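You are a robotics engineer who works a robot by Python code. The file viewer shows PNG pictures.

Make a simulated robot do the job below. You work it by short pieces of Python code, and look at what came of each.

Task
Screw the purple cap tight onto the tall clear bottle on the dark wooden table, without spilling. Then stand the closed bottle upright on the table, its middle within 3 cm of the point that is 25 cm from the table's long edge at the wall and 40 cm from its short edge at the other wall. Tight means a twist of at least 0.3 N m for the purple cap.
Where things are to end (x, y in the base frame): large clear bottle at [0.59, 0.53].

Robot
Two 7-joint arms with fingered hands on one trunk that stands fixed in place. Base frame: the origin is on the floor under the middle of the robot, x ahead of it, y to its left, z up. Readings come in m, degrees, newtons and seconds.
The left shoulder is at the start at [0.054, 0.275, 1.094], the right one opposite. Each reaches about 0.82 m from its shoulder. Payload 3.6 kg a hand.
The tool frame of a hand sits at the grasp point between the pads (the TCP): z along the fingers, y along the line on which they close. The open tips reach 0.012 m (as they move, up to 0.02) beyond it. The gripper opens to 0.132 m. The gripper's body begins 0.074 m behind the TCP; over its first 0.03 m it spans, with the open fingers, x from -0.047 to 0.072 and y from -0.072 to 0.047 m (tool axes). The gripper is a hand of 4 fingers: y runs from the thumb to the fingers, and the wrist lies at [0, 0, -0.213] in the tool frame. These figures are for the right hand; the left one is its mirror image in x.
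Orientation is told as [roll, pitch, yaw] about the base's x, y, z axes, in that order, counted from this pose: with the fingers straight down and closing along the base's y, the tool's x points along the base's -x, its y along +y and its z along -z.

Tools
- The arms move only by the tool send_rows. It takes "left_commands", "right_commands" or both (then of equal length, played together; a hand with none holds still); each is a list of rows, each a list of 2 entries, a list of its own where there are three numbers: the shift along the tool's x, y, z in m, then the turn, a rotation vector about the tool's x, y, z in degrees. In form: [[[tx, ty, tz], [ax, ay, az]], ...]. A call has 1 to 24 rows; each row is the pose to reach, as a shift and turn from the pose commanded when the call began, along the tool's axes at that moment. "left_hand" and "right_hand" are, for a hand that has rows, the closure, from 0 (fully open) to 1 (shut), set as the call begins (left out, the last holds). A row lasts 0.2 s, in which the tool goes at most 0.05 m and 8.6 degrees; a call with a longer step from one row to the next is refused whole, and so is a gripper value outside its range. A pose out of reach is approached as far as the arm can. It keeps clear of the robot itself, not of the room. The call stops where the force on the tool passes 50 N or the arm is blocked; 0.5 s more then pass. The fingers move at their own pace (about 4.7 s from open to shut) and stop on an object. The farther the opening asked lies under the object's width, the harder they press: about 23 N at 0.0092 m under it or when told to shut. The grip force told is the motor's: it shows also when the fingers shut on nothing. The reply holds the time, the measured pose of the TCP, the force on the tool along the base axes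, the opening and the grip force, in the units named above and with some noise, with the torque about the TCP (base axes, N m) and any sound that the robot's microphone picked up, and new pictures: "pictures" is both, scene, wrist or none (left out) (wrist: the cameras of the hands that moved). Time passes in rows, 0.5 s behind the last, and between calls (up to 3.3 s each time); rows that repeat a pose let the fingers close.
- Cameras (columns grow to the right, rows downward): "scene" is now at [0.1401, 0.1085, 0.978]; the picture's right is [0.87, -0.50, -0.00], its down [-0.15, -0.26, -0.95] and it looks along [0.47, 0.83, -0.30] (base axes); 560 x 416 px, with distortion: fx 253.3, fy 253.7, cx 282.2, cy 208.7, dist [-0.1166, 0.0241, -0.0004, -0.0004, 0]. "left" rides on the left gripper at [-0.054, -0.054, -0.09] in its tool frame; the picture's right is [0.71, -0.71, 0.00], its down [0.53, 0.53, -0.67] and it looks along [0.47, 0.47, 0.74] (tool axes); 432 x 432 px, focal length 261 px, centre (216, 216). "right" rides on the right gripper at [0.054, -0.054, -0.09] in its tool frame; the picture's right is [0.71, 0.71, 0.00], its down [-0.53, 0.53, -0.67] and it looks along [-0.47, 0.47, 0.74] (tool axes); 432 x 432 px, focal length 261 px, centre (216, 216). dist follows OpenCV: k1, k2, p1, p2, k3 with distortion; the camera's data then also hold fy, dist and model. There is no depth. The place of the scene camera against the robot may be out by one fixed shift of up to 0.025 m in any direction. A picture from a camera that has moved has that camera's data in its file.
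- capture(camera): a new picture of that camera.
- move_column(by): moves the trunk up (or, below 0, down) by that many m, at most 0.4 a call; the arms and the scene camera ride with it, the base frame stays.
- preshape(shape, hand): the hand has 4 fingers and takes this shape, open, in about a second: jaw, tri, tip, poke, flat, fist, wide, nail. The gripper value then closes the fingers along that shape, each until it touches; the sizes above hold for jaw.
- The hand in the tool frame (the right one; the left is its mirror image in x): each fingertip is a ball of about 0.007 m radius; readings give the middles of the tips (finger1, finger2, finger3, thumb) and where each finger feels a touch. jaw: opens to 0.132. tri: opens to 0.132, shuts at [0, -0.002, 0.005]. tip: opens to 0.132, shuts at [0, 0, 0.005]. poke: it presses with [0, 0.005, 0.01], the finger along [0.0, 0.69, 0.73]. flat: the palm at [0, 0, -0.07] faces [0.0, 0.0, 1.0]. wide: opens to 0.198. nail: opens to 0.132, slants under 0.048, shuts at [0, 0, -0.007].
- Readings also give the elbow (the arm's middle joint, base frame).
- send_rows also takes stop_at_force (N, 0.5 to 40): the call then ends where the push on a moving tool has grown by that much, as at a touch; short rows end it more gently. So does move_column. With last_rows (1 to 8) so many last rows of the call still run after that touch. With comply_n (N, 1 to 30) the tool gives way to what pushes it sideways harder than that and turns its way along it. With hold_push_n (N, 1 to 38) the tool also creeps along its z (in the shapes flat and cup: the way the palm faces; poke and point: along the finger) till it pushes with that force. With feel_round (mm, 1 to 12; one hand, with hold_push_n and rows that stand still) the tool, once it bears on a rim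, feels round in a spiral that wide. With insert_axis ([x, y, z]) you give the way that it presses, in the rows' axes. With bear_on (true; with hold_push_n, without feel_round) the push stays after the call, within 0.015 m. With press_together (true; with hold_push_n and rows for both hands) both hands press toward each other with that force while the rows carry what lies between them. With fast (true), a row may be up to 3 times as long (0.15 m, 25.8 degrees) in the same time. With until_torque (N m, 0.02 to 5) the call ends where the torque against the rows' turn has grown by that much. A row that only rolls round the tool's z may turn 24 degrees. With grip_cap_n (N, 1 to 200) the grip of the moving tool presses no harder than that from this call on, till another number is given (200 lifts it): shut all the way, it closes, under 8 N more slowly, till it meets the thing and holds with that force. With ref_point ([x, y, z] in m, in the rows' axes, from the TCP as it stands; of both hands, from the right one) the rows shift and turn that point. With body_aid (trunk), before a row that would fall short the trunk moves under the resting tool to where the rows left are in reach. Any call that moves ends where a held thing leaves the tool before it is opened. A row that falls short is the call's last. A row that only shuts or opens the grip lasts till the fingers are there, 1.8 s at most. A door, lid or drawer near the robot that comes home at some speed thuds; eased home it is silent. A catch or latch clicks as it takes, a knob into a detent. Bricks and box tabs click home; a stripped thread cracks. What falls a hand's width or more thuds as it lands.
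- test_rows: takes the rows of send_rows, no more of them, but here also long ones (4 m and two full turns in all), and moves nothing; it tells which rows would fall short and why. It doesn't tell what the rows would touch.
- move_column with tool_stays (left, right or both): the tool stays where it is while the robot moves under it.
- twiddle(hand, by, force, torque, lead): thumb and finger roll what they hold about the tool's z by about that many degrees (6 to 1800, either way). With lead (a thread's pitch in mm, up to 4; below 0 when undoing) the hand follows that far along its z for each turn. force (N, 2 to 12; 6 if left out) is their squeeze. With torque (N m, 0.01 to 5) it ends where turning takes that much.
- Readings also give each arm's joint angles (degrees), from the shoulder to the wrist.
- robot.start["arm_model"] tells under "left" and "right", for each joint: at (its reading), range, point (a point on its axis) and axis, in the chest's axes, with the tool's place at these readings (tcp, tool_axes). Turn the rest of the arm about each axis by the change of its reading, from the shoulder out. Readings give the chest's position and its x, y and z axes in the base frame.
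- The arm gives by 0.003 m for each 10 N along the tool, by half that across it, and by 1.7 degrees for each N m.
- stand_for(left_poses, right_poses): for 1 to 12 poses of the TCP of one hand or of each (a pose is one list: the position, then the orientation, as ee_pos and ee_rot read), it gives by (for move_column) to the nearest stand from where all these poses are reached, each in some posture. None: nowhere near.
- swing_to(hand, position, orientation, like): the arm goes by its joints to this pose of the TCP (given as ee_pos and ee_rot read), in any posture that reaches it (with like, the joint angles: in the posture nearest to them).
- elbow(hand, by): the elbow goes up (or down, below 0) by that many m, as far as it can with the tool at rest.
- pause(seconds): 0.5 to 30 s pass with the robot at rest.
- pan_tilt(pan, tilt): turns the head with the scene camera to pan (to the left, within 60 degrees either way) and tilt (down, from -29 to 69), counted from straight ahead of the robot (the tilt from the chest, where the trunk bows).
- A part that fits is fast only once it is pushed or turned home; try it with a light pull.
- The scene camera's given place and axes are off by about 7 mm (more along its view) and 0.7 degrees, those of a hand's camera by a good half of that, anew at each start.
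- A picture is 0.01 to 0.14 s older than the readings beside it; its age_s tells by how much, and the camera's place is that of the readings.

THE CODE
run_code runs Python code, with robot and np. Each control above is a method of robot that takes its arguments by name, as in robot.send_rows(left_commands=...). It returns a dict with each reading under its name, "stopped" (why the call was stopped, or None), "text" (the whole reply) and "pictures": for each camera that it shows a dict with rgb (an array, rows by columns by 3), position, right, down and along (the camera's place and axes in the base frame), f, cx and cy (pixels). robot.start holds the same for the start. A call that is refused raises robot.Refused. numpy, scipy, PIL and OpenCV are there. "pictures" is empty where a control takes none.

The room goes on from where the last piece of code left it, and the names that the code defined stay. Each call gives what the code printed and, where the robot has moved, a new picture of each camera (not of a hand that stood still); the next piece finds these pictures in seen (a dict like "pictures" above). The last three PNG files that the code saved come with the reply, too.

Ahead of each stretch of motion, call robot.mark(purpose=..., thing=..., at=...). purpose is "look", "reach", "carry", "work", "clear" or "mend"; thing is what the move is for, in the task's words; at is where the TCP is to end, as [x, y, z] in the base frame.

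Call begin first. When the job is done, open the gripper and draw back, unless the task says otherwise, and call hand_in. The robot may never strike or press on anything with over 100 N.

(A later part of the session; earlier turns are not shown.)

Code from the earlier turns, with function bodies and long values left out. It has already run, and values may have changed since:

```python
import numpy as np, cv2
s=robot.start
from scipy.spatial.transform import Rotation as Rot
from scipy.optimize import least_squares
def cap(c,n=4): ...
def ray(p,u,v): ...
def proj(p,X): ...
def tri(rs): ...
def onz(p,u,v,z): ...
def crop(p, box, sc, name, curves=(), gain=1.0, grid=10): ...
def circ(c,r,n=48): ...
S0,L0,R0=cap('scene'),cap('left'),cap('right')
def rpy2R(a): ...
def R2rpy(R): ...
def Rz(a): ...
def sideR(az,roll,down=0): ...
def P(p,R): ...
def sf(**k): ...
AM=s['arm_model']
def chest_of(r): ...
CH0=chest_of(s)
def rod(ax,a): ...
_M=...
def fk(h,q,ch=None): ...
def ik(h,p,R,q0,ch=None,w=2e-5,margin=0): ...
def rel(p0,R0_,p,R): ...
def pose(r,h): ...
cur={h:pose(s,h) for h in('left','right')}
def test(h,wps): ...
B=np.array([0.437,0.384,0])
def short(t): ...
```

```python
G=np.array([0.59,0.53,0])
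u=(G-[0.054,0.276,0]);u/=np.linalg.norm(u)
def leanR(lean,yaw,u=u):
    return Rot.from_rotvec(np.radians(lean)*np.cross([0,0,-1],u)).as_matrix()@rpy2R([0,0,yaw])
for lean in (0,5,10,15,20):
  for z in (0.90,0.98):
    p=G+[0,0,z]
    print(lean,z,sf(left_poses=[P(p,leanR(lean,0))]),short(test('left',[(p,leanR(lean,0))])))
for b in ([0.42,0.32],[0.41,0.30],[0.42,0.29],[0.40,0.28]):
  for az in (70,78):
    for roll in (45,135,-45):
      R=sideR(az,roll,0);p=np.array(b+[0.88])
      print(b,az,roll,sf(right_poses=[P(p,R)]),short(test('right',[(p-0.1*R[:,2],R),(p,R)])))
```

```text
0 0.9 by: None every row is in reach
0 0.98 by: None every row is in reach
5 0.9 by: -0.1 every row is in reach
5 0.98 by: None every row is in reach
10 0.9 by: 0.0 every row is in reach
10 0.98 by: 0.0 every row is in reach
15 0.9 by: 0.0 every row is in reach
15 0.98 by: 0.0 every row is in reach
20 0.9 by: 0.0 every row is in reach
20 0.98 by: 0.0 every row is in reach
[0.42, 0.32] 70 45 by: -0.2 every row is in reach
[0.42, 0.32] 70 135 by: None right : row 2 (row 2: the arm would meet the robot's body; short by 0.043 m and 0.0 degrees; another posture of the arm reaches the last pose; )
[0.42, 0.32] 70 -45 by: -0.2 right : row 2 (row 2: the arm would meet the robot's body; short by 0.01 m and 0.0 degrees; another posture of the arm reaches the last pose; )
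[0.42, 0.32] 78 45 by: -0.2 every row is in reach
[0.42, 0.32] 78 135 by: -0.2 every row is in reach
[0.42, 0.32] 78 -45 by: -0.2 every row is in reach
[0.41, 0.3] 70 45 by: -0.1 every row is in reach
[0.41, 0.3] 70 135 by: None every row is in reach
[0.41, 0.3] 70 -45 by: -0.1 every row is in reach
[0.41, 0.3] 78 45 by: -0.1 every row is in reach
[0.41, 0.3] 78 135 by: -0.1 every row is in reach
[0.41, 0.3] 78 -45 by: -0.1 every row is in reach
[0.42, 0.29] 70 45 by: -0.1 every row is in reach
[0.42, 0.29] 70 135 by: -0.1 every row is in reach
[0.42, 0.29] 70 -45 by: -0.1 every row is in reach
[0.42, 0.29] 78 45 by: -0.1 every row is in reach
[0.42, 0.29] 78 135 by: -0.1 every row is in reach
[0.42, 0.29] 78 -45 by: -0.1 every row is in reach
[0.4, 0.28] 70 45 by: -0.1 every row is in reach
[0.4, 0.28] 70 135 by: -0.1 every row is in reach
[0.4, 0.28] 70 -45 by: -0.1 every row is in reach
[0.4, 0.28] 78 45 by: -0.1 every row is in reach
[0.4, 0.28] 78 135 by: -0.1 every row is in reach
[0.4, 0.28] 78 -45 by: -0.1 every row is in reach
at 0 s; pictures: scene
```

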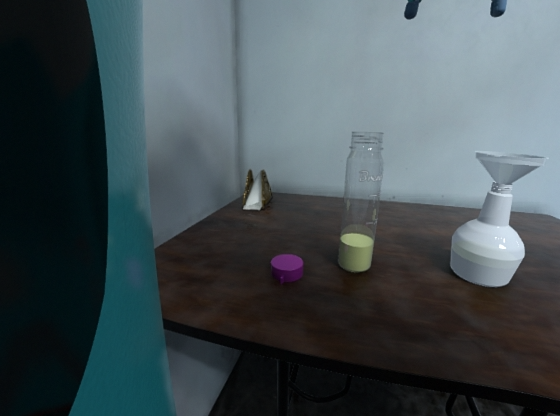

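```python
print('wall-floor L',onz(L0,300,141.3,0),onz(L0,370,141.3,0))
print('wall-floor R',onz(R0,330,132,0),onz(R0,363,20,0))
r=robot.test_rows(left_commands=[rel(*cur['left'],[0.325,0.423,0.77],rpy2R([0,0,90]))]);print({k:v for k,v in r.items() if k!='pictures'})
from scipy.spatial.transform import Slerp
def sim(h,q,wps,ch=None,show=1):
    out=[]
    for i,(p,R) in enumerate(wps):
        q,e,ea=ik(h,p,R,q,ch);el=fk(h,q,ch)[2][3];out.append(q)
        if show and (i%show==0 or i==len(wps)-1): print(i,np.round(p,3),np.round(q),round(e,4),'elbow',np.round(el,3),'y-x',round(el[1]-el[0],3))
    return out
p0=cur['left'][0]
wps=[(p0+(np.array([0.325,0.423,1.05])-p0)*t,rpy2R([0,0,60*t])) for t in np.linspace(0,1,8)]+[(np.array([0.325,0.423,1.05-0.28*t]),rpy2R([0,0,60+30*t])) for t in np.linspace(0,1,10)[1:]]
_=sim('left',s['left_joint angles'],wps)
# swivel circle
for W in ([0.325,0.423,0.98],[0.325,0.423,1.1],[0.325,0.423,1.23],[0.437,0.384,1.19]):
    Sh=np.array([0.054,0.276,1.093]);W=np.array(W);d=np.linalg.norm(W-Sh);n=(W-Sh)/d
    a=(0.313**2-0.29**2+d*d)/(2*d);rr=np.sqrt(0.313**2-a*a);up=np.array([0,0,1])-n*n[2];up/=np.linalg.norm(up);sd=np.cross(up,n)
    print(W,[(sw,round(float(e[2]),2),round(float(e[1]-e[0]),2)) for sw in range(0,181,20) for e in [Sh+a*n+rr*(np.cos(np.radians(sw))*up+np.sin(np.radians(sw))*sd)]])
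```

```text
wall-floor L [-0.2096  0.3523  0.    ] [-0.4579  0.1039  0.    ]
wall-floor R [0.2276 0.7738 0.    ] [-0.0851  0.455   0.    ]
{'stopped': None, 'text': 'every row is in reach\nleft fingertips at the last pose, as now bent (base frame): [[0.324, 0.496, 0.767], [0.251, 0.423, 0.767], [0.324, 0.35, 0.767], [0.397, 0.423, 0.767]]', 'every row is in reach': '', 'left fingertips at the last pose, as now bent (base frame)': [[0.324, 0.496, 0.767], [0.251, 0.423, 0.767], [0.324, 0.35, 0.767], [0.397, 0.423, 0.767]]}
0 [0.457 0.283 1.133] [106.  66. -62.  87. -69. 115. -39.] 0.0 elbow [0.273 0.464 1.215] y-x 0.191
1 [0.438 0.303 1.121] [104.  72. -62.  93. -67. 113. -31.] 0.0 elbow [0.253 0.488 1.21 ] y-x 0.235
2 [0.419 0.323 1.109] [102.  78. -62.  99. -65. 111. -23.] 0.0 elbow [0.23  0.509 1.206] y-x 0.279
3 [0.4   0.343 1.098] [101.  84. -63. 104. -64. 109. -15.] 0.0 elbow [0.205 0.528 1.203] y-x 0.322
4 [0.381 0.363 1.086] [ 99.  89. -63. 109. -63. 107.  -9.] 0.0 elbow [0.178 0.543 1.2  ] y-x 0.366
5 [0.363 0.383 1.074] [ 98.  95. -64. 113. -63. 106.  -3.] 0.0 elbow [0.149 0.556 1.197] y-x 0.407
6 [0.344 0.403 1.062] [ 96. 101. -65. 116. -63. 103.   2.] 0.0 elbow [0.118 0.565 1.195] y-x 0.447
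7 [0.325 0.423 1.05 ] [ 94. 107. -66. 120. -63. 101.   7.] 0.0 elbow [0.086 0.571 1.193] y-x 0.485
8 [0.325 0.423 1.019] [ 91. 108. -69. 123. -65.  96.  10.] 0.0 elbow [0.081 0.573 1.19 ] y-x 0.492
9 [0.325 0.423 0.988] [ 88. 109. -71. 125. -68.  91.  13.] 0.0 elbow [0.078 0.574 1.187] y-x 0.496
10 [0.325 0.423 0.957] [ 85. 109. -74. 128. -72.  85.  17.] 0.0 elbow [0.079 0.575 1.183] y-x 0.496
11 [0.325 0.423 0.926] [ 82. 108. -77. 129. -75.  80.  21.] 0.0 elbow [0.082 0.576 1.179] y-x 0.493
12 [0.325 0.423 0.894] [ 79. 107. -80. 130. -80.  76.  26.] 0.0 elbow [0.089 0.577 1.174] y-x 0.488
13 [0.325 0.423 0.863] [ 75. 105. -82. 130. -84.  71.  30.] 0.0 elbow [0.098 0.578 1.167] y-x 0.48
14 [0.325 0.423 0.832] [ 72. 103. -84. 129. -88.  67.  35.] 0.0 elbow [0.108 0.579 1.157] y-x 0.471
15 [0.325 0.423 0.801] [ 69. 100. -87. 128. -93.  63.  40.] 0.0 elbow [0.12  0.579 1.146] y-x 0.459
16 [0.325 0.423 0.77 ] [ 66.  97. -89. 126. -97.  60.  46.] 0.0 elbow [0.132 0.579 1.132] y-x 0.447
[0.325 0.423 0.98 ] [(0, 1.27, 0.12), (20, 1.25, 0.24), (40, 1.21, 0.35), (60, 1.15, 0.43), (80, 1.07, 0.48), (100, 0.99, 0.49), (120, 0.91, 0.47), (140, 0.85, 0.4), (160, 0.81, 0.3), (180, 0.79, 0.19)]
[0.325 0.423 1.1  ] [(0, 1.36, 0.15), (20, 1.34, 0.27), (40, 1.29, 0.38), (60, 1.23, 0.46), (80, 1.14, 0.5), (100, 1.05, 0.5), (120, 0.97, 0.45), (140, 0.9, 0.37), (160, 0.85, 0.27), (180, 0.84, 0.15)]
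[0.325 0.423 1.23 ] [(0, 1.4, 0.19), (20, 1.38, 0.31), (40, 1.34, 0.4), (60, 1.28, 0.47), (80, 1.21, 0.49), (100, 1.13, 0.48), (120, 1.06, 0.42), (140, 1.0, 0.34), (160, 0.96, 0.23), (180, 0.94, 0.11)]
[0.437 0.384 1.19 ] [(0, 1.36, 0.11), (20, 1.35, 0.2), (40, 1.31, 0.28), (60, 1.25, 0.33), (80, 1.18, 0.35), (100, 1.11, 0.34), (120, 1.04, 0.29), (140, 0.98, 0.22), (160, 0.94, 0.13), (180, 0.93, 0.04)]
at 0 s; pictures: scene
```

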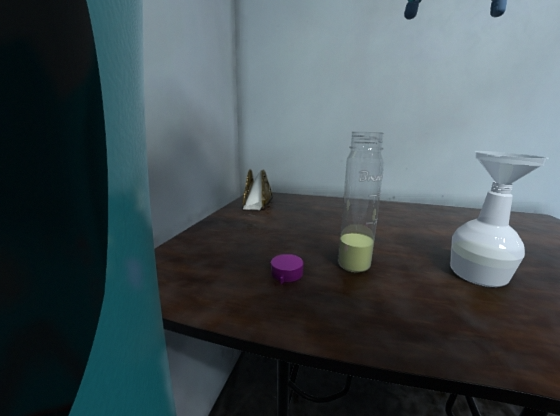

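```python
def swivel(h,q,ch=None):
    ps=fk(h,q,ch)[2];Sh,E,W=ps[1],ps[3],ps[5];n=(W-Sh)/np.linalg.norm(W-Sh)
    up=np.array([0,0,1])-n*n[2];up/=np.linalg.norm(up);sd=np.cross(up,n)*(1 if h=='left' else -1)
    return np.degrees(np.arctan2((E-Sh)@sd,(E-Sh)@up))
def iks(h,p,R,sw,q0,ch=None):
    def f(q):
        a,Bm,_=fk(h,q,ch);return np.r_[a-p,0.3*Rot.from_matrix(Bm@R.T).as_rotvec(),0.002*(swivel(h,q,ch)-sw)]
    r=least_squares(f,np.array(q0,float));return r.x,np.linalg.norm(r.fun)
print(swivel('left',s['left_joint angles']),swivel('right',s['right_joint angles']))
for p,yaw in (([0.325,0.423,1.03],180),([0.325,0.423,0.9],180),([0.325,0.423,0.77],180),([0.437,0.384,1.0],180),([0.42,0.30,0.98],180),([0.59,0.53,0.98],180)):
  for sw in (20,30,40,50):
    q,e=iks('left',np.array(p),rpy2R([0,0,yaw]),sw,[100,100,-70,110 if p[0]<.5 else 30,-70,90,130]);E=fk('left',q)[2][3]
    print(p,sw,np.round(q),round(e,4),np.round(E,3),round(E[1]-E[0],3))
```

```text
94.86526894380316 92.92230300176658
[0.325, 0.423, 1.03] 20 [ 180.   55. -197.  119.  -23.   53.   85.] 0.0 [0.081 0.389 1.395] 0.308
[0.325, 0.423, 1.03] 30 [ 183.   63. -194.  119.  -33.   57.   94.] 0.0 [0.069 0.427 1.378] 0.358
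[0.325, 0.423, 1.03] 40 [ 185.   71. -190.  119.  -42.   63.  103.] 0.0 [0.061 0.462 1.356] 0.401
[0.325, 0.423, 1.03] 50 [ 187.   79. -186.  119.  -49.   69.  109.] 0.0 [0.057 0.494 1.328] 0.436
[0.325, 0.423, 0.9] 20 [-16. 154.  -9. 125. -34.  37.  96.] 0.0 [0.132 0.427 1.329] 0.295
[0.325, 0.423, 0.9] 30 [-14. 146.  -6. 125. -47.  43. 107.] 0.0 [0.118 0.464 1.311] 0.347
[0.325, 0.423, 0.9] 40 [ 163.   80. -183.  127.  -64.   46.  118.] 0.0 [0.123 0.501 1.305] 0.378
[0.325, 0.423, 0.9] 50 [-13. 129.   5. 125. -64.  58. 121.] 0.0 [0.096 0.528 1.255] 0.432
[0.325, 0.423, 0.77] 20 [ 128.   68. -173.  124.  -83.   19.  136.] 0.0 [0.237 0.473 1.254] 0.236
[0.325, 0.423, 0.77] 30 [-52. 142.  16. 120. -75.  30. 129.] 0.0 [0.19  0.495 1.229] 0.305
[0.325, 0.423, 0.77] 40 [ 120.   84. -155.  125.  -92.   37.  138.] 0.0 [0.188 0.532 1.213] 0.344
[0.325, 0.423, 0.77] 50 [ 107.   92. -138.  125.  -95.   46.  137.] 0.0 [0.163 0.555 1.184] 0.392
[0.437, 0.384, 1.0] 20 [ 156.   55. -174.  102.  -24.   54.   94.] 0.0 [0.187 0.389 1.359] 0.202
[0.437, 0.384, 1.0] 30 [ 154.   62. -166.  102.  -35.   58.  102.] 0.0 [0.182 0.423 1.344] 0.241
[0.437, 0.384, 1.0] 40 [ 151.   70. -157.  102.  -44.   63.  110.] 0.0 [0.178 0.454 1.323] 0.276
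[0.437, 0.384, 1.0] 50 [ 145.   76. -146.  103.  -52.   70.  116.] 0.0 [0.178 0.482 1.297] 0.304
[0.42, 0.3, 0.98] 20 [ 156.   51. -164.  111.  -27.   48.  109.] 0.0 [0.196 0.362 1.365] 0.167
[0.42, 0.3, 0.98] 30 [ 152.   58. -156.  112.  -38.   53.  118.] 0.0 [0.197 0.399 1.348] 0.203
[0.42, 0.3, 0.98] 40 [ 147.   65. -146.  112.  -47.   59.  126.] 0.0 [0.2   0.433 1.326] 0.233
[0.42, 0.3, 0.98] 50 [ 140.   72. -134.  112.  -55.   65.  132.] 0.0 [0.204 0.463 1.297] 0.258
[0.59, 0.53, 0.98] 20 [ 105.   50. -150.   19.  -20.   90.   68.] 0.0 [0.327 0.413 1.163] 0.086
[0.59, 0.53, 0.98] 30 [ 104.   51. -139.   19.  -30.   91.   70.] 0.0 [0.326 0.416 1.162] 0.09
[0.59, 0.53, 0.98] 40 [ 102.   52. -129.   19.  -39.   92.   71.] 0.0 [0.325 0.419 1.16 ] 0.094
[0.59, 0.53, 0.98] 50 [ 101.   53. -118.   19.  -49.   93.   72.] 0.0 [0.324 0.422 1.157] 0.098
at 0 s; pictures: none, as the robot has not moved
```

```python
from scipy.interpolate import PchipInterpolator, CubicSpline
def ease(n,a=0.2):
    t=(np.arange(n)+0.5)/n;v=np.minimum(1,np.minimum(t,1-t)/a*0.75+0.25);return np.cumsum(v)/v.sum()
def bez(ctrl,t):
    c=[np.array(x,float) for x in ctrl]
    while len(c)>1: c=[a*(1-t)+b*t for a,b in zip(c[:-1],c[1:])]
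    return c[0]
def handpts(h,p,R,ro=0.073):
    sx=-1 if h=='left' else 1
    L=[([sx*0.054,-0.054,-0.09],0.025),([0,0,-0.1],0.05),([0,0,-0.16],0.05),([0,0,-0.213],0.055)]
    for d in ([1,0],[0,1],[-1,0],[0,-1]):
        L+=[([d[0]*ro,d[1]*ro,0.005],0.009),([d[0]*max(ro,.055),d[1]*max(ro,.055),-0.035],0.012)]
    return [(p+R@np.array(c),r) for c,r in L]
def cylclear(L,c,r,ztop):
    return min(np.hypot(max(np.hypot(*(x[:2]-c[:2]))-r,0),max(x[2]-ztop,0))-rr for x,rr in L)
p0=cur['left'][0]
w1=[(bez([p0,[0.35,0.275,1.10],[0.32,0.28,0.96],[0.32,0.32,0.86]],t),rpy2R([0,0,160*t])) for t in ease(23)]
print([round(cylclear(handpts('left',p,R),B,0.03,0.985),3) for p,R in w1])
_=sim('left',s['left_joint angles'],w1,show=3)
print(test('left',w1))
```

```text
[np.float64(0.132), np.float64(0.129), np.float64(0.125), np.float64(0.12), np.float64(0.116), np.float64(0.104), np.float64(0.09), np.float64(0.076), np.float64(0.064), np.float64(0.054), np.float64(0.05), np.float64(0.054), np.float64(0.059), np.float64(0.048), np.float64(0.038), np.float64(0.03), np.float64(0.026), np.float64(0.027), np.float64(0.031), np.float64(0.036), np.float64(0.042), np.float64(0.047), np.float64(0.05)]
0 [0.451 0.282 1.131] [106.  67. -62.  89. -68. 115. -36.] 0.0 elbow [0.27  0.467 1.215] y-x 0.197
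3 [0.422 0.281 1.117] [105.  72. -63.  98. -64. 111. -15.] 0.0 elbow [0.253 0.485 1.214] y-x 0.232
6 [0.386 0.28  1.086] [104.  78. -65. 110. -61. 105.  14.] 0.0 elbow [0.229 0.507 1.212] y-x 0.278
9 [0.359 0.281 1.045] [103.  83. -69. 121. -62.  98.  41.] 0.0 elbow [0.209 0.524 1.205] y-x 0.315
12 [0.34  0.286 0.997] [100.  86. -73. 130. -66.  91.  67.] 0.0 elbow [0.194 0.536 1.196] y-x 0.342
15 [0.327 0.295 0.947] [ 95.  89. -78. 135. -73.  84.  93.] 0.0 elbow [0.185 0.546 1.183] y-x 0.361
18 [0.321 0.307 0.897] [ 89.  90. -82. 138. -81.  78. 117.] 0.0 elbow [0.18  0.553 1.167] y-x 0.373
21 [0.32  0.318 0.865] [ 85.  90. -85. 138. -87.  74. 133.] 0.0 elbow [0.177 0.557 1.157] y-x 0.38
22 [0.32 0.32 0.86] [ 84.  90. -86. 138. -88.  73. 135.] 0.0 elbow [0.177 0.558 1.155] y-x 0.381
every row is in reach
left fingertips at the last pose, as now bent (base frame): [[0.251, 0.345, 0.857], [0.294, 0.251, 0.857], [0.388, 0.295, 0.857], [0.344, 0.388, 0.857]]
at 0 s; pictures: scene
```

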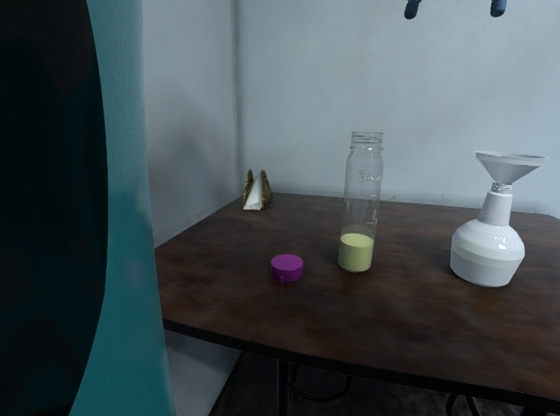

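```python
last=None
def show(r,hs=('left',)):
    global last
    last=r
    print('t',r['time'],'stopped',r['stopped'],'chest',r.get('chest position'))
    for h in ('left','right'):
        if h+'_ee_pos' in r: cur[h]=pose(r,h)
    for h in hs:
        for k in ('ee_pos','ee_rot','contact_force','moment','opening','grasp_force','fingertips','joint angles','elbow'):
            print(' ',h,k,r[h+'_'+k])
        e=r[h+'_elbow']
        if h=='left': print('  elbow y-x',round(e[1]-e[0],3),'swivel',round(swivel(h,r[h+'_joint angles'],chest_of(r))))
    known=set(s.keys())
    for k,v in r.items():
        if k not in known: print('  *',k,v)
def rows(h,wps): return [rel(*cur[h],p,R) for p,R in wps]
robot.mark(purpose='reach',thing='purple cap',at=[0.325,0.423,0.775])
r=robot.send_rows(left_commands=rows('left',w1),left_hand=0.3);show(r)
L1,S1=cap('left'),cap('scene');r1=r
```

```text
t 5.7 stopped None chest [0.014, 0.0009, 1.0694]
  left ee_pos [0.3198, 0.3202, 0.8624]
  left ee_rot [0.0, -0.3, 159.7]
  left contact_force [0.0, -0.6, -0.5]
  left moment [0.01, 0.04, -0.02]
  left opening 0.0902
  left grasp_force 0.1
  left fingertips [[-0.0524, 0.0002, 0.0051], [0.0002, 0.0532, 0.0045], [0.0527, -0.0003, 0.005], [-0.0008, -0.0528, 0.0044]]
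  left joint angles [95.0, 90.6, -97.6, 138.3, -86.9, 70.1, 134.3]
  left elbow [0.1749, 0.551, 1.1745]
  elbow y-x 0.376 swivel 70
  * left joints allow a turn about the tool's z of [300.0, -30.0]
at 6 s; pictures: scene, left
```

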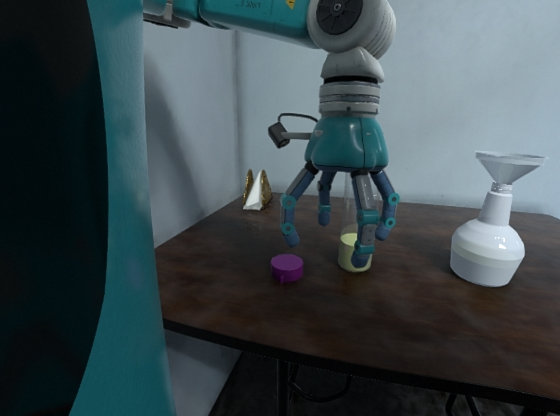

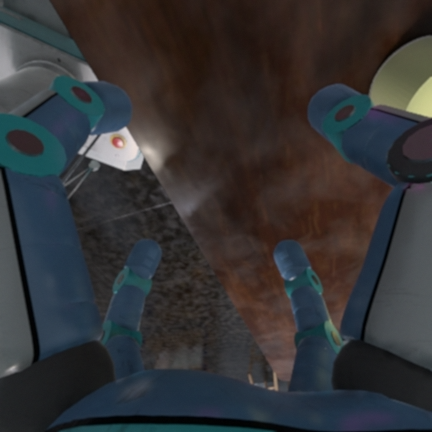

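```python
p0=cur['left'][0]
w2=[(bez([p0,[0.315,0.35,0.82],[0.324,0.423,0.812]],t),rpy2R([0,0,160+20*t])) for t in ease(6)]
_=sim('left',last['left_joint angles'],w2+[(np.array([0.324,0.423,0.772]),rpy2R([0,0,180]))])
for sw in (60,55,50,45):
    q,e=iks('left',*cur['left'],sw,last['left_joint angles']);print(sw,np.round(q),e,fk('left',q)[2][3])
    _=sim('left',q,w2+[(np.array([0.324,0.423,0.772]),rpy2R([0,0,180]))],show=5)
def tips(r,h): 
    p,R=pose(r,h);return p+np.array(r[h+'_fingertips'])@R.T
crop(S1,(260,100,410,290),6,'a.png',curves=[tips(r1,'left')],gain=1.4)
crop(L1,(0,0,432,432),2,'b.png',curves=[tips(r1,'left')],gain=1.4,grid=50)
R1=cap('right');crop(R1,(0,0,432,432),2,'c.png',curves=[tips(r1,'left')],grid=50)
```

```text
0 [0.319 0.327 0.854] [ 93.  91. -99. 138. -89.  69. 136.] 0.0 elbow [0.174 0.555 1.17 ] y-x 0.381
1 [0.318 0.342 0.84 ] [  91.   93. -100.  137.  -91.   67.  137.] 0.0 elbow [0.165 0.56  1.166] y-x 0.395
2 [0.318 0.361 0.829] [  89.   95. -101.  136.  -93.   65.  137.] 0.0 elbow [0.153 0.565 1.163] y-x 0.412
3 [0.32  0.383 0.82 ] [  88.   97. -102.  134.  -93.   64.  137.] 0.0 elbow [0.14  0.57  1.162] y-x 0.429
4 [0.322 0.407 0.814] [  86.  100. -103.  131.  -92.   62.  135.] 0.0 elbow [0.127 0.573 1.162] y-x 0.446
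5 [0.324 0.423 0.812] [  86.  101. -104.  129.  -92.   62.  133.] 0.0 elbow [0.119 0.575 1.162] y-x 0.455
6 [0.324 0.423 0.772] [  81.   97. -106.  127.  -97.   56.  136.] 0.0 elbow [0.139 0.573 1.149] y-x 0.434
60 [ 118.   87. -125.  137.  -85.   60.  134.] 3.2911409927634624e-10 [0.1846 0.5321 1.2175]
0 [0.319 0.327 0.854] [ 117.   88. -126.  137.  -88.   59.  136.] 0.0 elbow [0.182 0.536 1.213] y-x 0.354
5 [0.324 0.423 0.812] [ 111.   99. -132.  128.  -91.   56.  133.] 0.0 elbow [0.13  0.565 1.186] y-x 0.436
6 [0.324 0.423 0.772] [ 104.   93. -134.  126.  -96.   49.  137.] 0.0 elbow [0.157 0.56  1.178] y-x 0.403
55 [ 126.   84. -135.  137.  -84.   55.  133.] 5.301613404327206e-07 [0.1883 0.5194 1.2378]
0 [0.319 0.327 0.854] [ 125.   84. -137.  137.  -86.   54.  135.] 0.0 elbow [0.186 0.523 1.233] y-x 0.337
5 [0.324 0.423 0.812] [ 120.   96. -144.  128.  -90.   53.  133.] 0.0 elbow [0.137 0.559 1.199] y-x 0.422
6 [0.324 0.423 0.772] [ 112.   90. -144.  125.  -95.   44.  137.] 0.0 elbow [0.167 0.551 1.192] y-x 0.383
50 [ 132.   80. -143.  137.  -82.   50.  132.] 1.9303394830529268e-10 [0.1923 0.5053 1.2566]
0 [0.319 0.327 0.854] [ 131.   81. -145.  137.  -85.   49.  135.] 0.0 elbow [0.191 0.509 1.252] y-x 0.318
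5 [0.324 0.423 0.812] [ 123.   95. -147.  127.  -89.   52.  133.] 0.0 elbow [0.139 0.556 1.204] y-x 0.417
6 [0.324 0.423 0.772] [ 114.   89. -147.  125.  -94.   43.  138.] 0.0 elbow [0.171 0.547 1.197] y-x 0.376
45 [ 137.   76. -150.  137.  -81.   46.  131.] 8.035491347432518e-12 [0.1965 0.4898 1.2739]
0 [0.319 0.327 0.854] [ 133.   80. -147.  137.  -84.   48.  134.] 0.0 elbow [0.193 0.504 1.258] y-x 0.311
5 [0.324 0.423 0.812] [ 123.   95. -147.  127.  -89.   52.  133.] 0.0 elbow [0.139 0.556 1.204] y-x 0.417
6 [0.324 0.423 0.772] [ 114.   89. -147.  125.  -94.   43.  138.] 0.0 elbow [0.171 0.547 1.197] y-x 0.376
at 6 s; pictures: a.png, b.png, c.png
```

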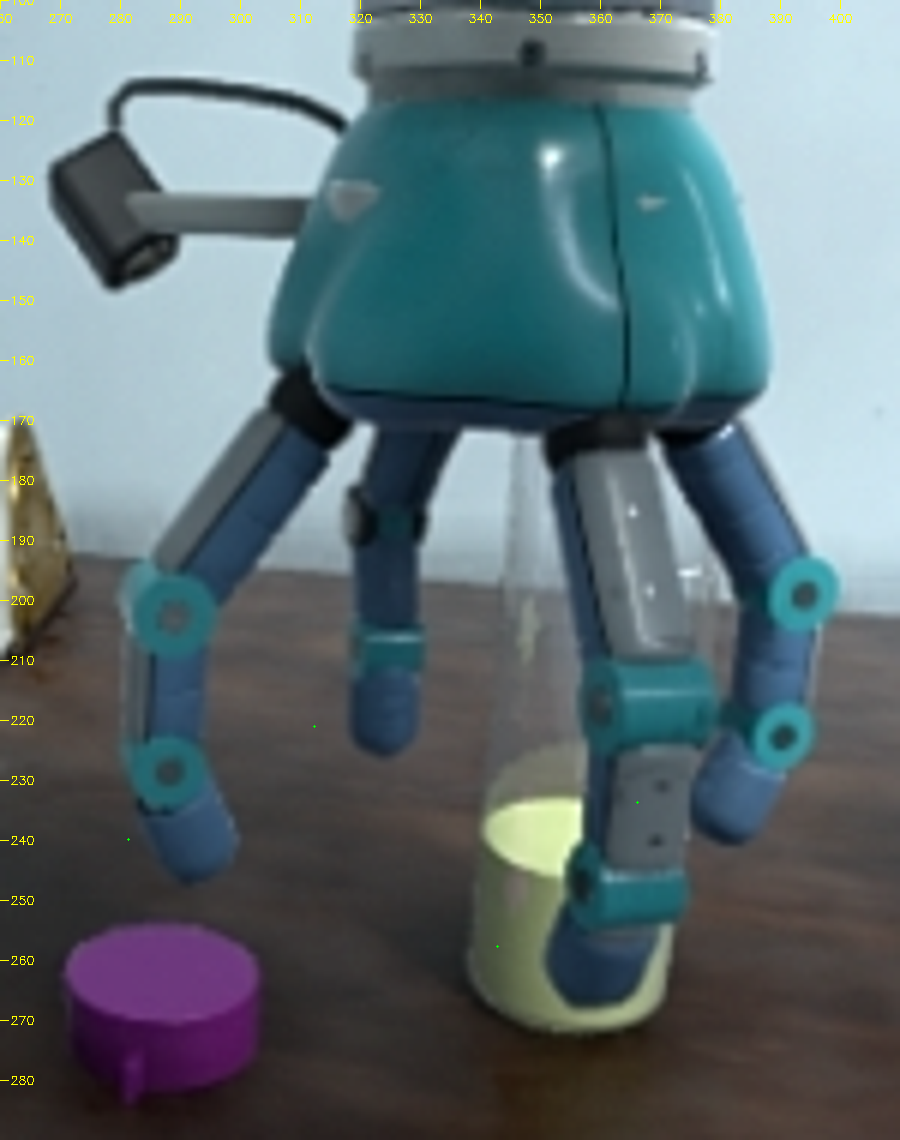

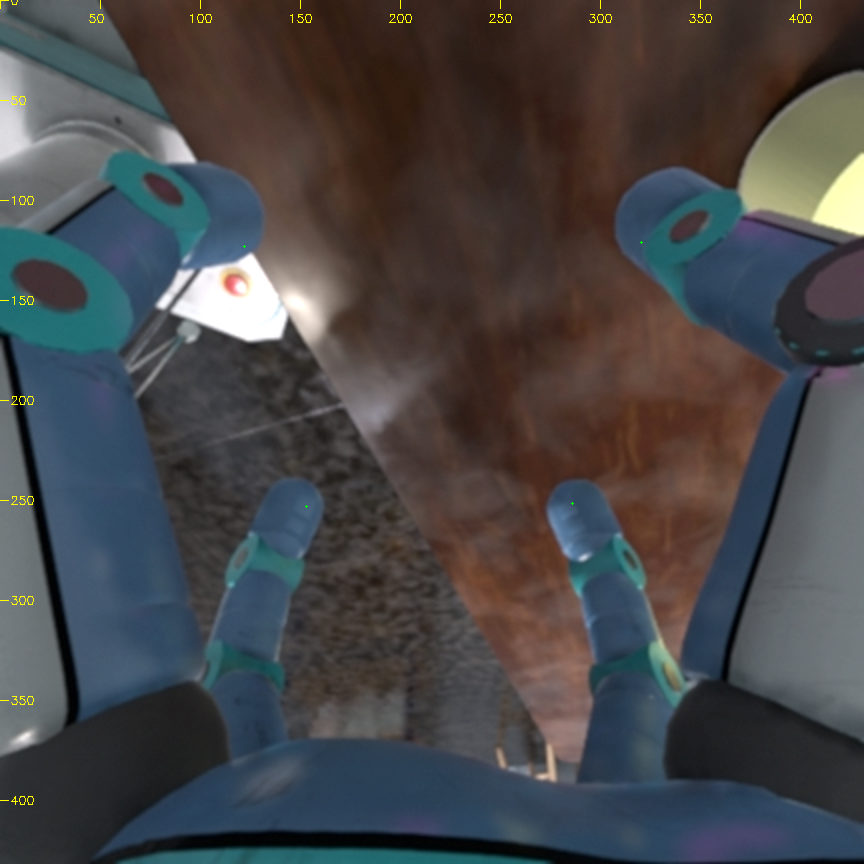

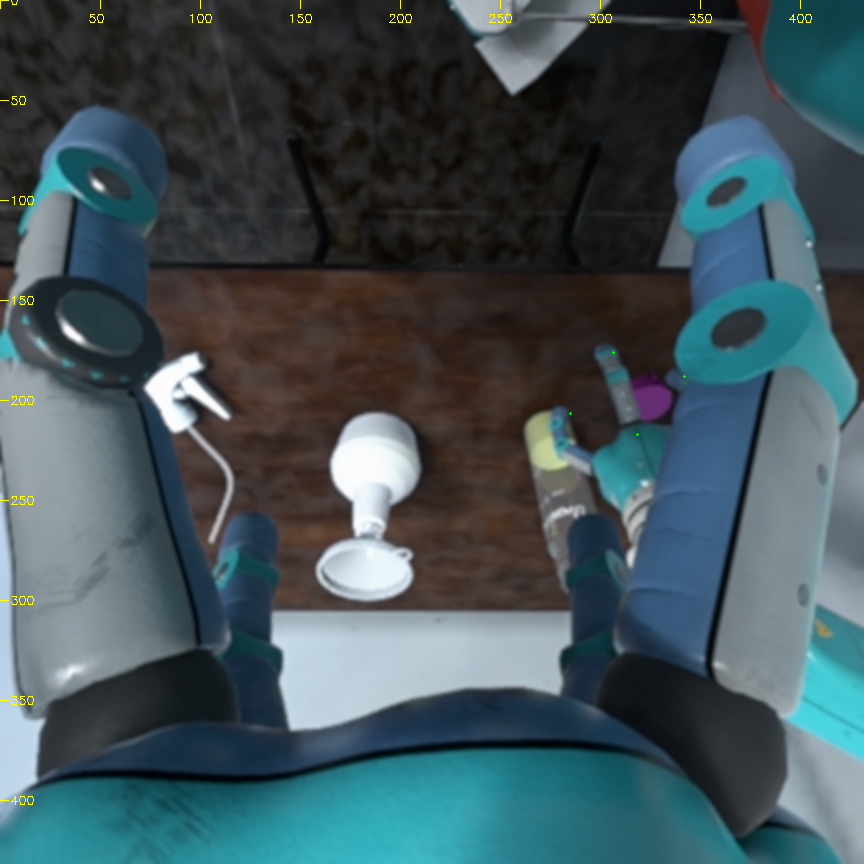

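```python
def corr(p,e):
    # e: shift (camera axes, m), rotvec (camera axes, rad)
    q=dict(p);A=np.c_[p['right'],p['down'],p['along']]
    U,_,Vt=np.linalg.svd(A);A=U@Vt
    q['position']=p['position']+A@e[:3];A2=A@Rot.from_rotvec(e[3:6]).as_matrix()
    q['right'],q['down'],q['along']=A2.T;return q
T1=tips(r1,'left');print(proj(S1,T1),proj(L1,T1),proj(R1,T1))
def tooltips(r,h):
    t=np.array(r[h+'_fingertips']);ro=np.mean(np.hypot(t[:,0],t[:,1]));z=t[:,2].mean();sx=-1 if h=='left' else 1
    return np.array([[sx*ro,0,z],[0,ro,z],[-sx*ro,0,z],[0,-ro,z]])
def campose(p,h):
    # tool pose from the camera's data
    sx=-1 if h=='left' else 1
    rt=np.array([1,sx,0])/2**.5; al=np.array([-sx*0.4726,0.4726,0.7438]);al/=np.linalg.norm(al);dn=np.cross(al,rt)
    R=np.c_[p['right'],p['down'],p['along']]@np.c_[rt,dn,al].T;U,_,Vt=np.linalg.svd(R);R=U@Vt
    return p['position']-R@np.array([sx*0.0537,-0.0537,-0.09]),R
def ctips(p,r,h):
    t,R=campose(p,h);return t+tooltips(r,h)@R.T
print(campose(L0,'left')[0],campose(L1,'left')[0],campose(R0,'right')[0])
print(proj(L0,ctips(L0,s,'left')),proj(R0,ctips(R0,s,'right')))
def ball(p,c,r=0.007,n=24):
    d=c-p['position'];d/=np.linalg.norm(d);a=np.cross(d,[0.3,0.2,1]);a/=np.linalg.norm(a);b=np.cross(d,a);t=np.linspace(0,2*np.pi,n,endpoint=False)
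    return c+r*(np.outer(np.cos(t),a)+np.outer(np.sin(t),b))
crop(L1,(40,60,390,300),4,'a.png',curves=[ball(L1,c) for c in ctips(L1,r1,'left')],gain=1.6,grid=20)
crop(L0,(0,10,432,310),3,'b.png',curves=[ball(L0,c) for c in ctips(L0,s,'left')],gain=1.3,grid=20)
crop(R0,(0,10,432,310),3,'c.png',curves=[ball(R0,c) for c in ctips(R0,s,'right')],gain=1.3,grid=20)
```

```text
[[281.3712 239.8306]
 [342.875  257.6741]
 [366.1277 233.6077]
 [312.2816 220.9595]] [[121.7571 122.7755]
 [152.9244 253.1545]
 [285.79   251.738 ]
 [320.6536 121.0389]] [[341.9411 188.0545]
 [306.744  175.9423]
 [284.9861 206.7371]
 [318.286  216.7838]]
[0.456  0.2824 1.1339] [0.318  0.3196 0.8632] [0.2892 0.034  1.1526]
[[ 60.9226  79.6667]
 [129.6155 268.5668]
 [302.3913 268.5641]
 [371.0866  79.6657]] [[368.0913  82.2776]
 [301.4569 267.9945]
 [130.5557 267.9899]
 [ 63.9074  82.2651]]
at 6 s; pictures: a.png, b.png, c.png
```

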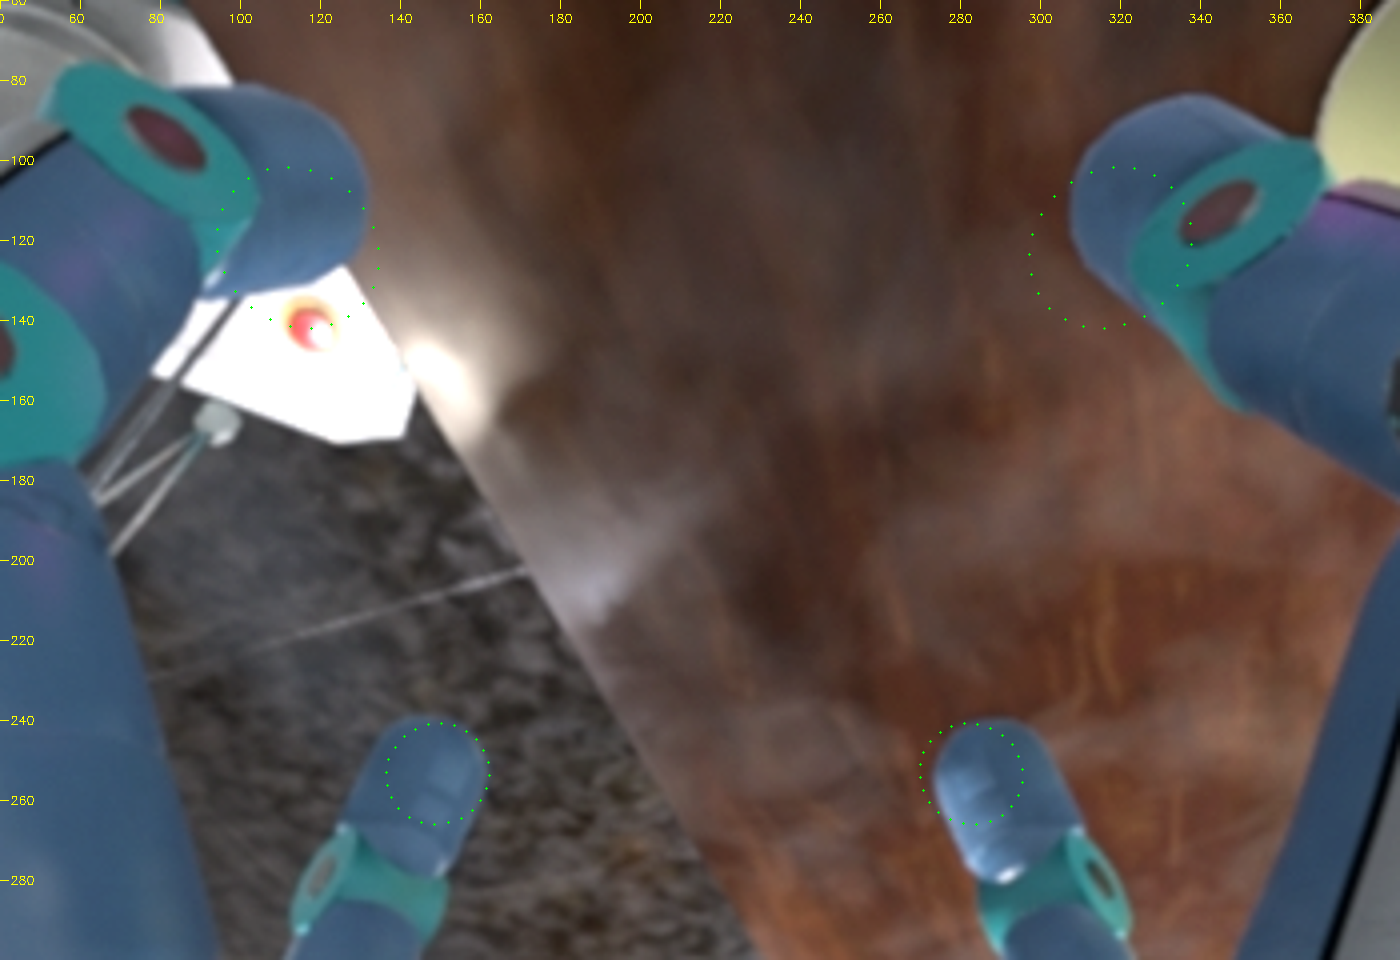

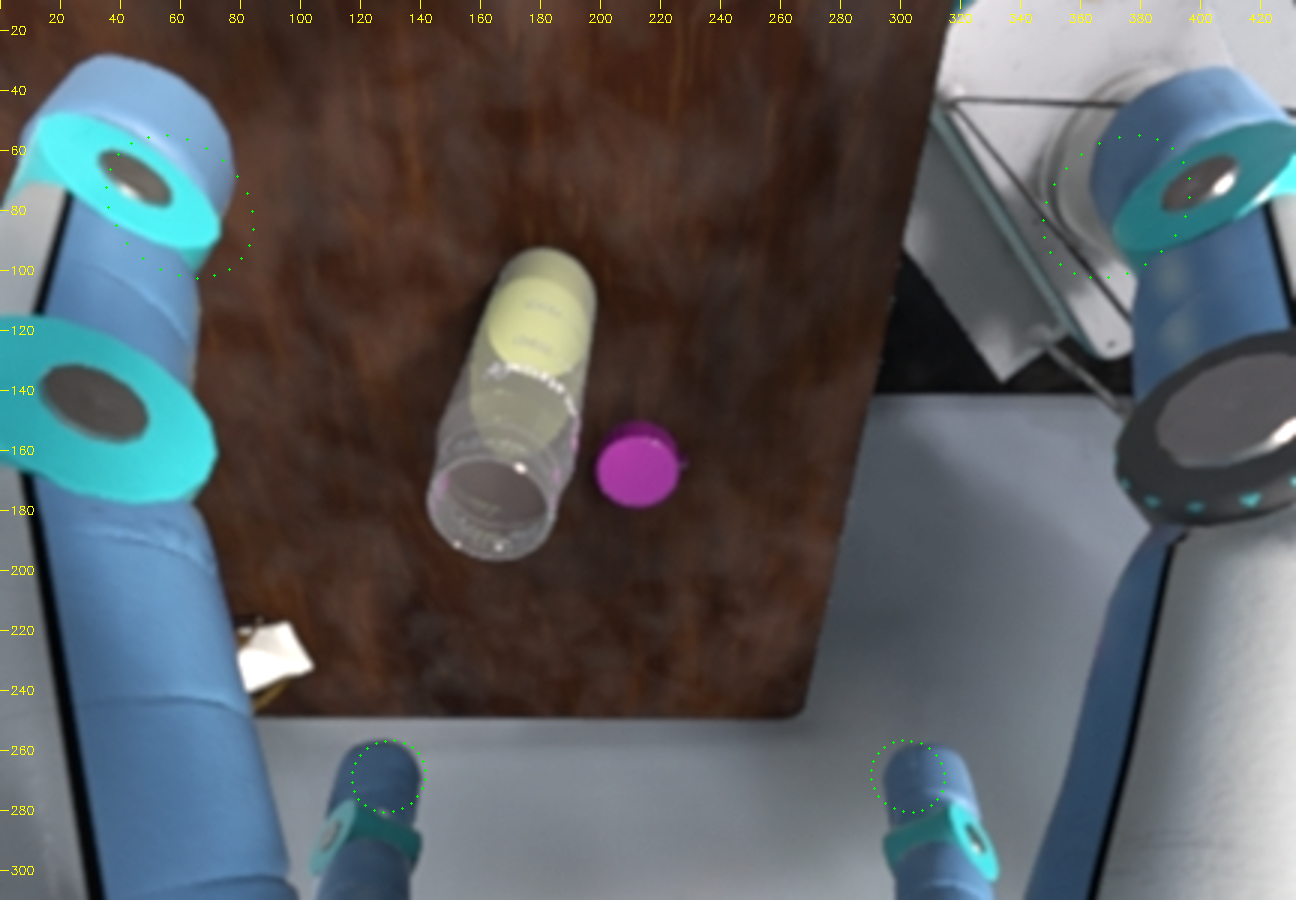

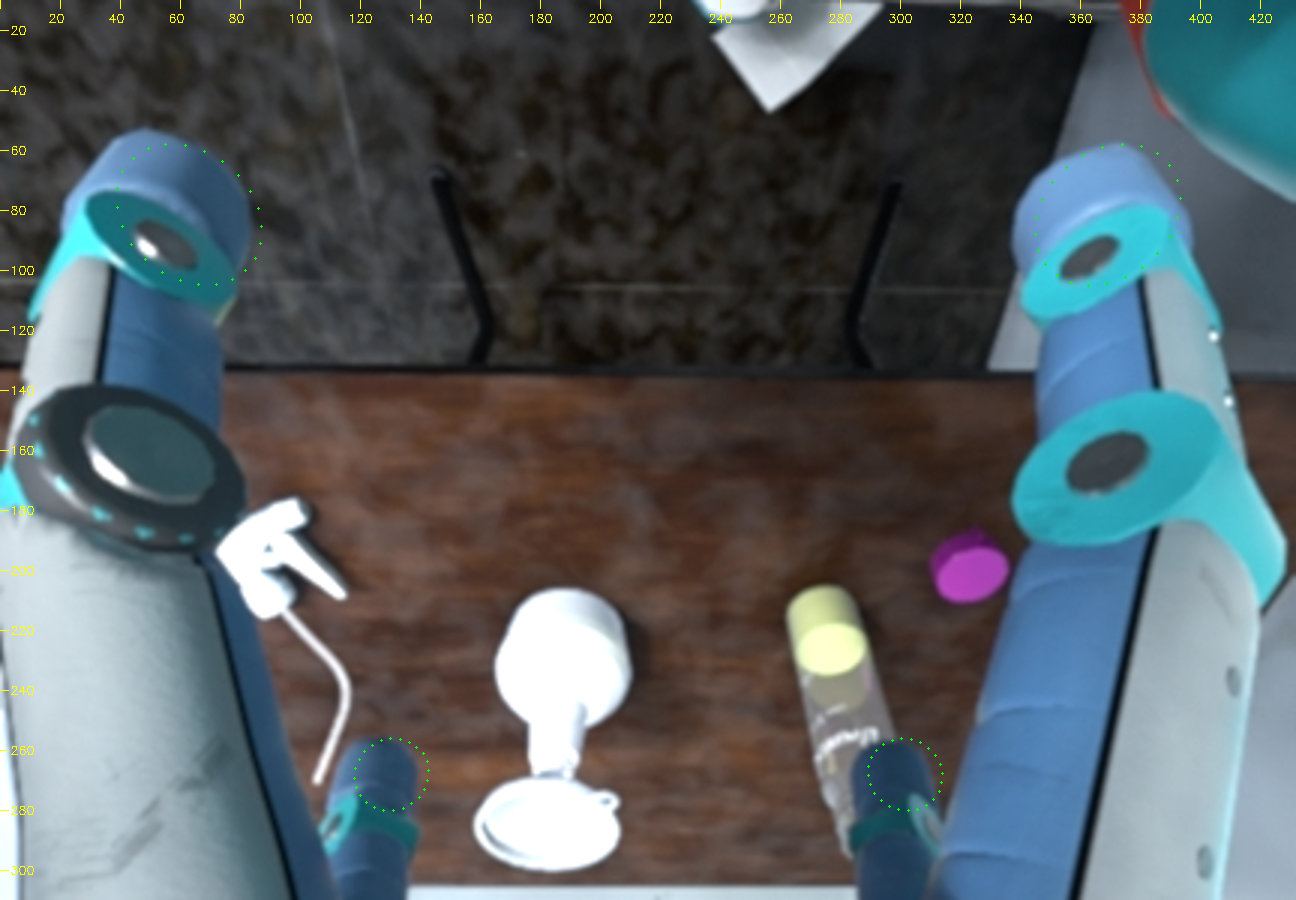

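```python
ballobs=[]
def addb(cam,p,T,lst):
    for c,pp in zip(T,lst):
        for u_,v_ in pp: ballobs.append((cam,p,c,u_,v_))
addb('left',L1,ctips(L1,r1,'left'),[[(131.5,115),(129,122),(123,127.5),(130.5,104)],[(148,239.3),(161.3,252),(157,242.5),(139,242)],[(287,239.6),(273.6,253),(277.5,243.3),(296,242)],[(307.7,112),(310,121),(315,127),(309.5,101)]])
addb('left',L0,ctips(L0,s,'left'),[[(78,72),(76,60),(70,47)],[(128,256.5),(140.3,269),(136,260),(118,260)],[(308,258),(295,270),(298,261),(318,261.5)],[(363.7,68),(367,57),(375,47)]])
addb('right',R0,ctips(R0,s,'right'),[[(338,87),(343,73),(355,64)],[(297,257),(284,268),(287,260),(307,261)],[(126,256),(138.5,268),(135,260),(116,260)],[(83,88),(80,72),(70,60)]])
T1=(tips(r1,'left')+ctips(L1,r1,'left'))/2
known=[('scene',S1,T1[0],292.3,239.7),('scene',S1,T1[1],360,259.3),('scene',S1,T1[2],381.8,234.0),('scene',S1,T1[3],324,220.3),
       ('right',R1,T1[1],302,176),('right',R1,T1[2],280.5,206),('right',R1,T1[0],337,188.5)]
unk={'captop':[('scene',S0,287.1,262.0),('left',L0,212.6,167.2),('right',R0,324.3,201.7)],
     'liq':[('scene',S0,356.8,240.0),('left',L0,179.4,118.7),('right',R0,277.0,226.3)],
     'mouth':[('scene',S0,367.6,132.6),('left',L0,163.6,179.8)]}
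CI={'scene':0,'left':6,'right':12}
prior=np.r_[[0.015]*3,[np.radians(0.6)]*3,[0.003,0.003,0.006],[np.radians(0.35)]*3,[0.003,0.003,0.006],[np.radians(0.35)]*3]
def base_res(x):
    E={k:x[i:i+6] for k,i in CI.items()};res=list(x[:18]/prior);cache={}
    def C(cam,p):
        if id(p) not in cache: cache[id(p)]=corr(p,E[cam])
        return cache[id(p)]
    for cam,p,c,u_,v_ in ballobs:
        o,d=ray(C(cam,p),u_,v_);res.append((np.linalg.norm(np.cross(c-o,d))-0.0073)/0.0008)
    for cam,p,X,u_,v_ in known: res+=list((proj(C(cam,p),X)[0]-[u_,v_])/0.8)
    return res,C
def f(x):
    res,C=base_res(x)
    Xs={'captop':x[18:21],'liq':x[21:24],'mouth':np.r_[x[21:23],x[24]]}
    for k,ob in unk.items():
        for cam,p,u_,v_ in ob: res+=list((proj(C(cam,p),Xs[k])[0]-[u_,v_])/0.7)
    return np.array(res)
x0=np.r_[np.zeros(18),0.325,0.423,0.776,0.437,0.384,0.80,0.978]
o=least_squares(f,x0,x_scale=0.01);X=o.x;sd=np.sqrt(np.diag(np.linalg.inv(o.jac.T@o.jac)))
print(2*o.cost,len(o.fun))
for k,i in CI.items(): print(k,X[i:i+3],np.degrees(X[i+3:i+6]))
print(X[18:],sd[18:])
E={k:X[i:i+6] for k,i in CI.items()}
def model(X,zt,rc=0.0255):
    c=X[18:21];b=X[21:23]
    return [circ(c,rc),circ([c[0],c[1],zt],rc),circ([*b,zt],0.027),circ([*b,X[23]],0.0275),circ([*b,X[24]],0.0225)]
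zt=X[20]-0.022
crop(corr(S0,E['scene']),(255,120,405,295),6,'a.png',model(X,zt),gain=1.3)
crop(corr(L0,E['left']),(130,80,250,210),8,'b.png',model(X,zt),gain=1.3)
crop(corr(L1,E['left']),(330,10,432,130),8,'c.png',model(X,zt),gain=1.2)
print('wall',[ (lambda a:a[1]-a[0])(onz(corr(p,E[c]),u_,v_,0)) for c,p,u_,v_ in (('left',L0,300,141.3),('left',L0,370,141.3),('right',R0,330,132),('right',R0,363,20))])
```

```text
24.870344315086687 92
scene [-0.0125  0.0018  0.0142] [ 0.0317 -0.2566 -0.4442]
left [-0.0013  0.0009  0.0083] [-0.1061  0.104  -0.2239]
right [ 0.0002 -0.0002 -0.0001] [-0.024   0.904  -0.1173]
[0.3178 0.4313 0.7725 0.43   0.3941 0.7996 0.9711] [0.0012 0.0022 0.0022 0.0009 0.0012 0.0017 0.0014]
wall [np.float64(0.5678849342693083), np.float64(0.5655439495009151), np.float64(0.5781420477456758), np.float64(0.5643517935944642)]
at 6 s; pictures: a.png, b.png, c.png
```

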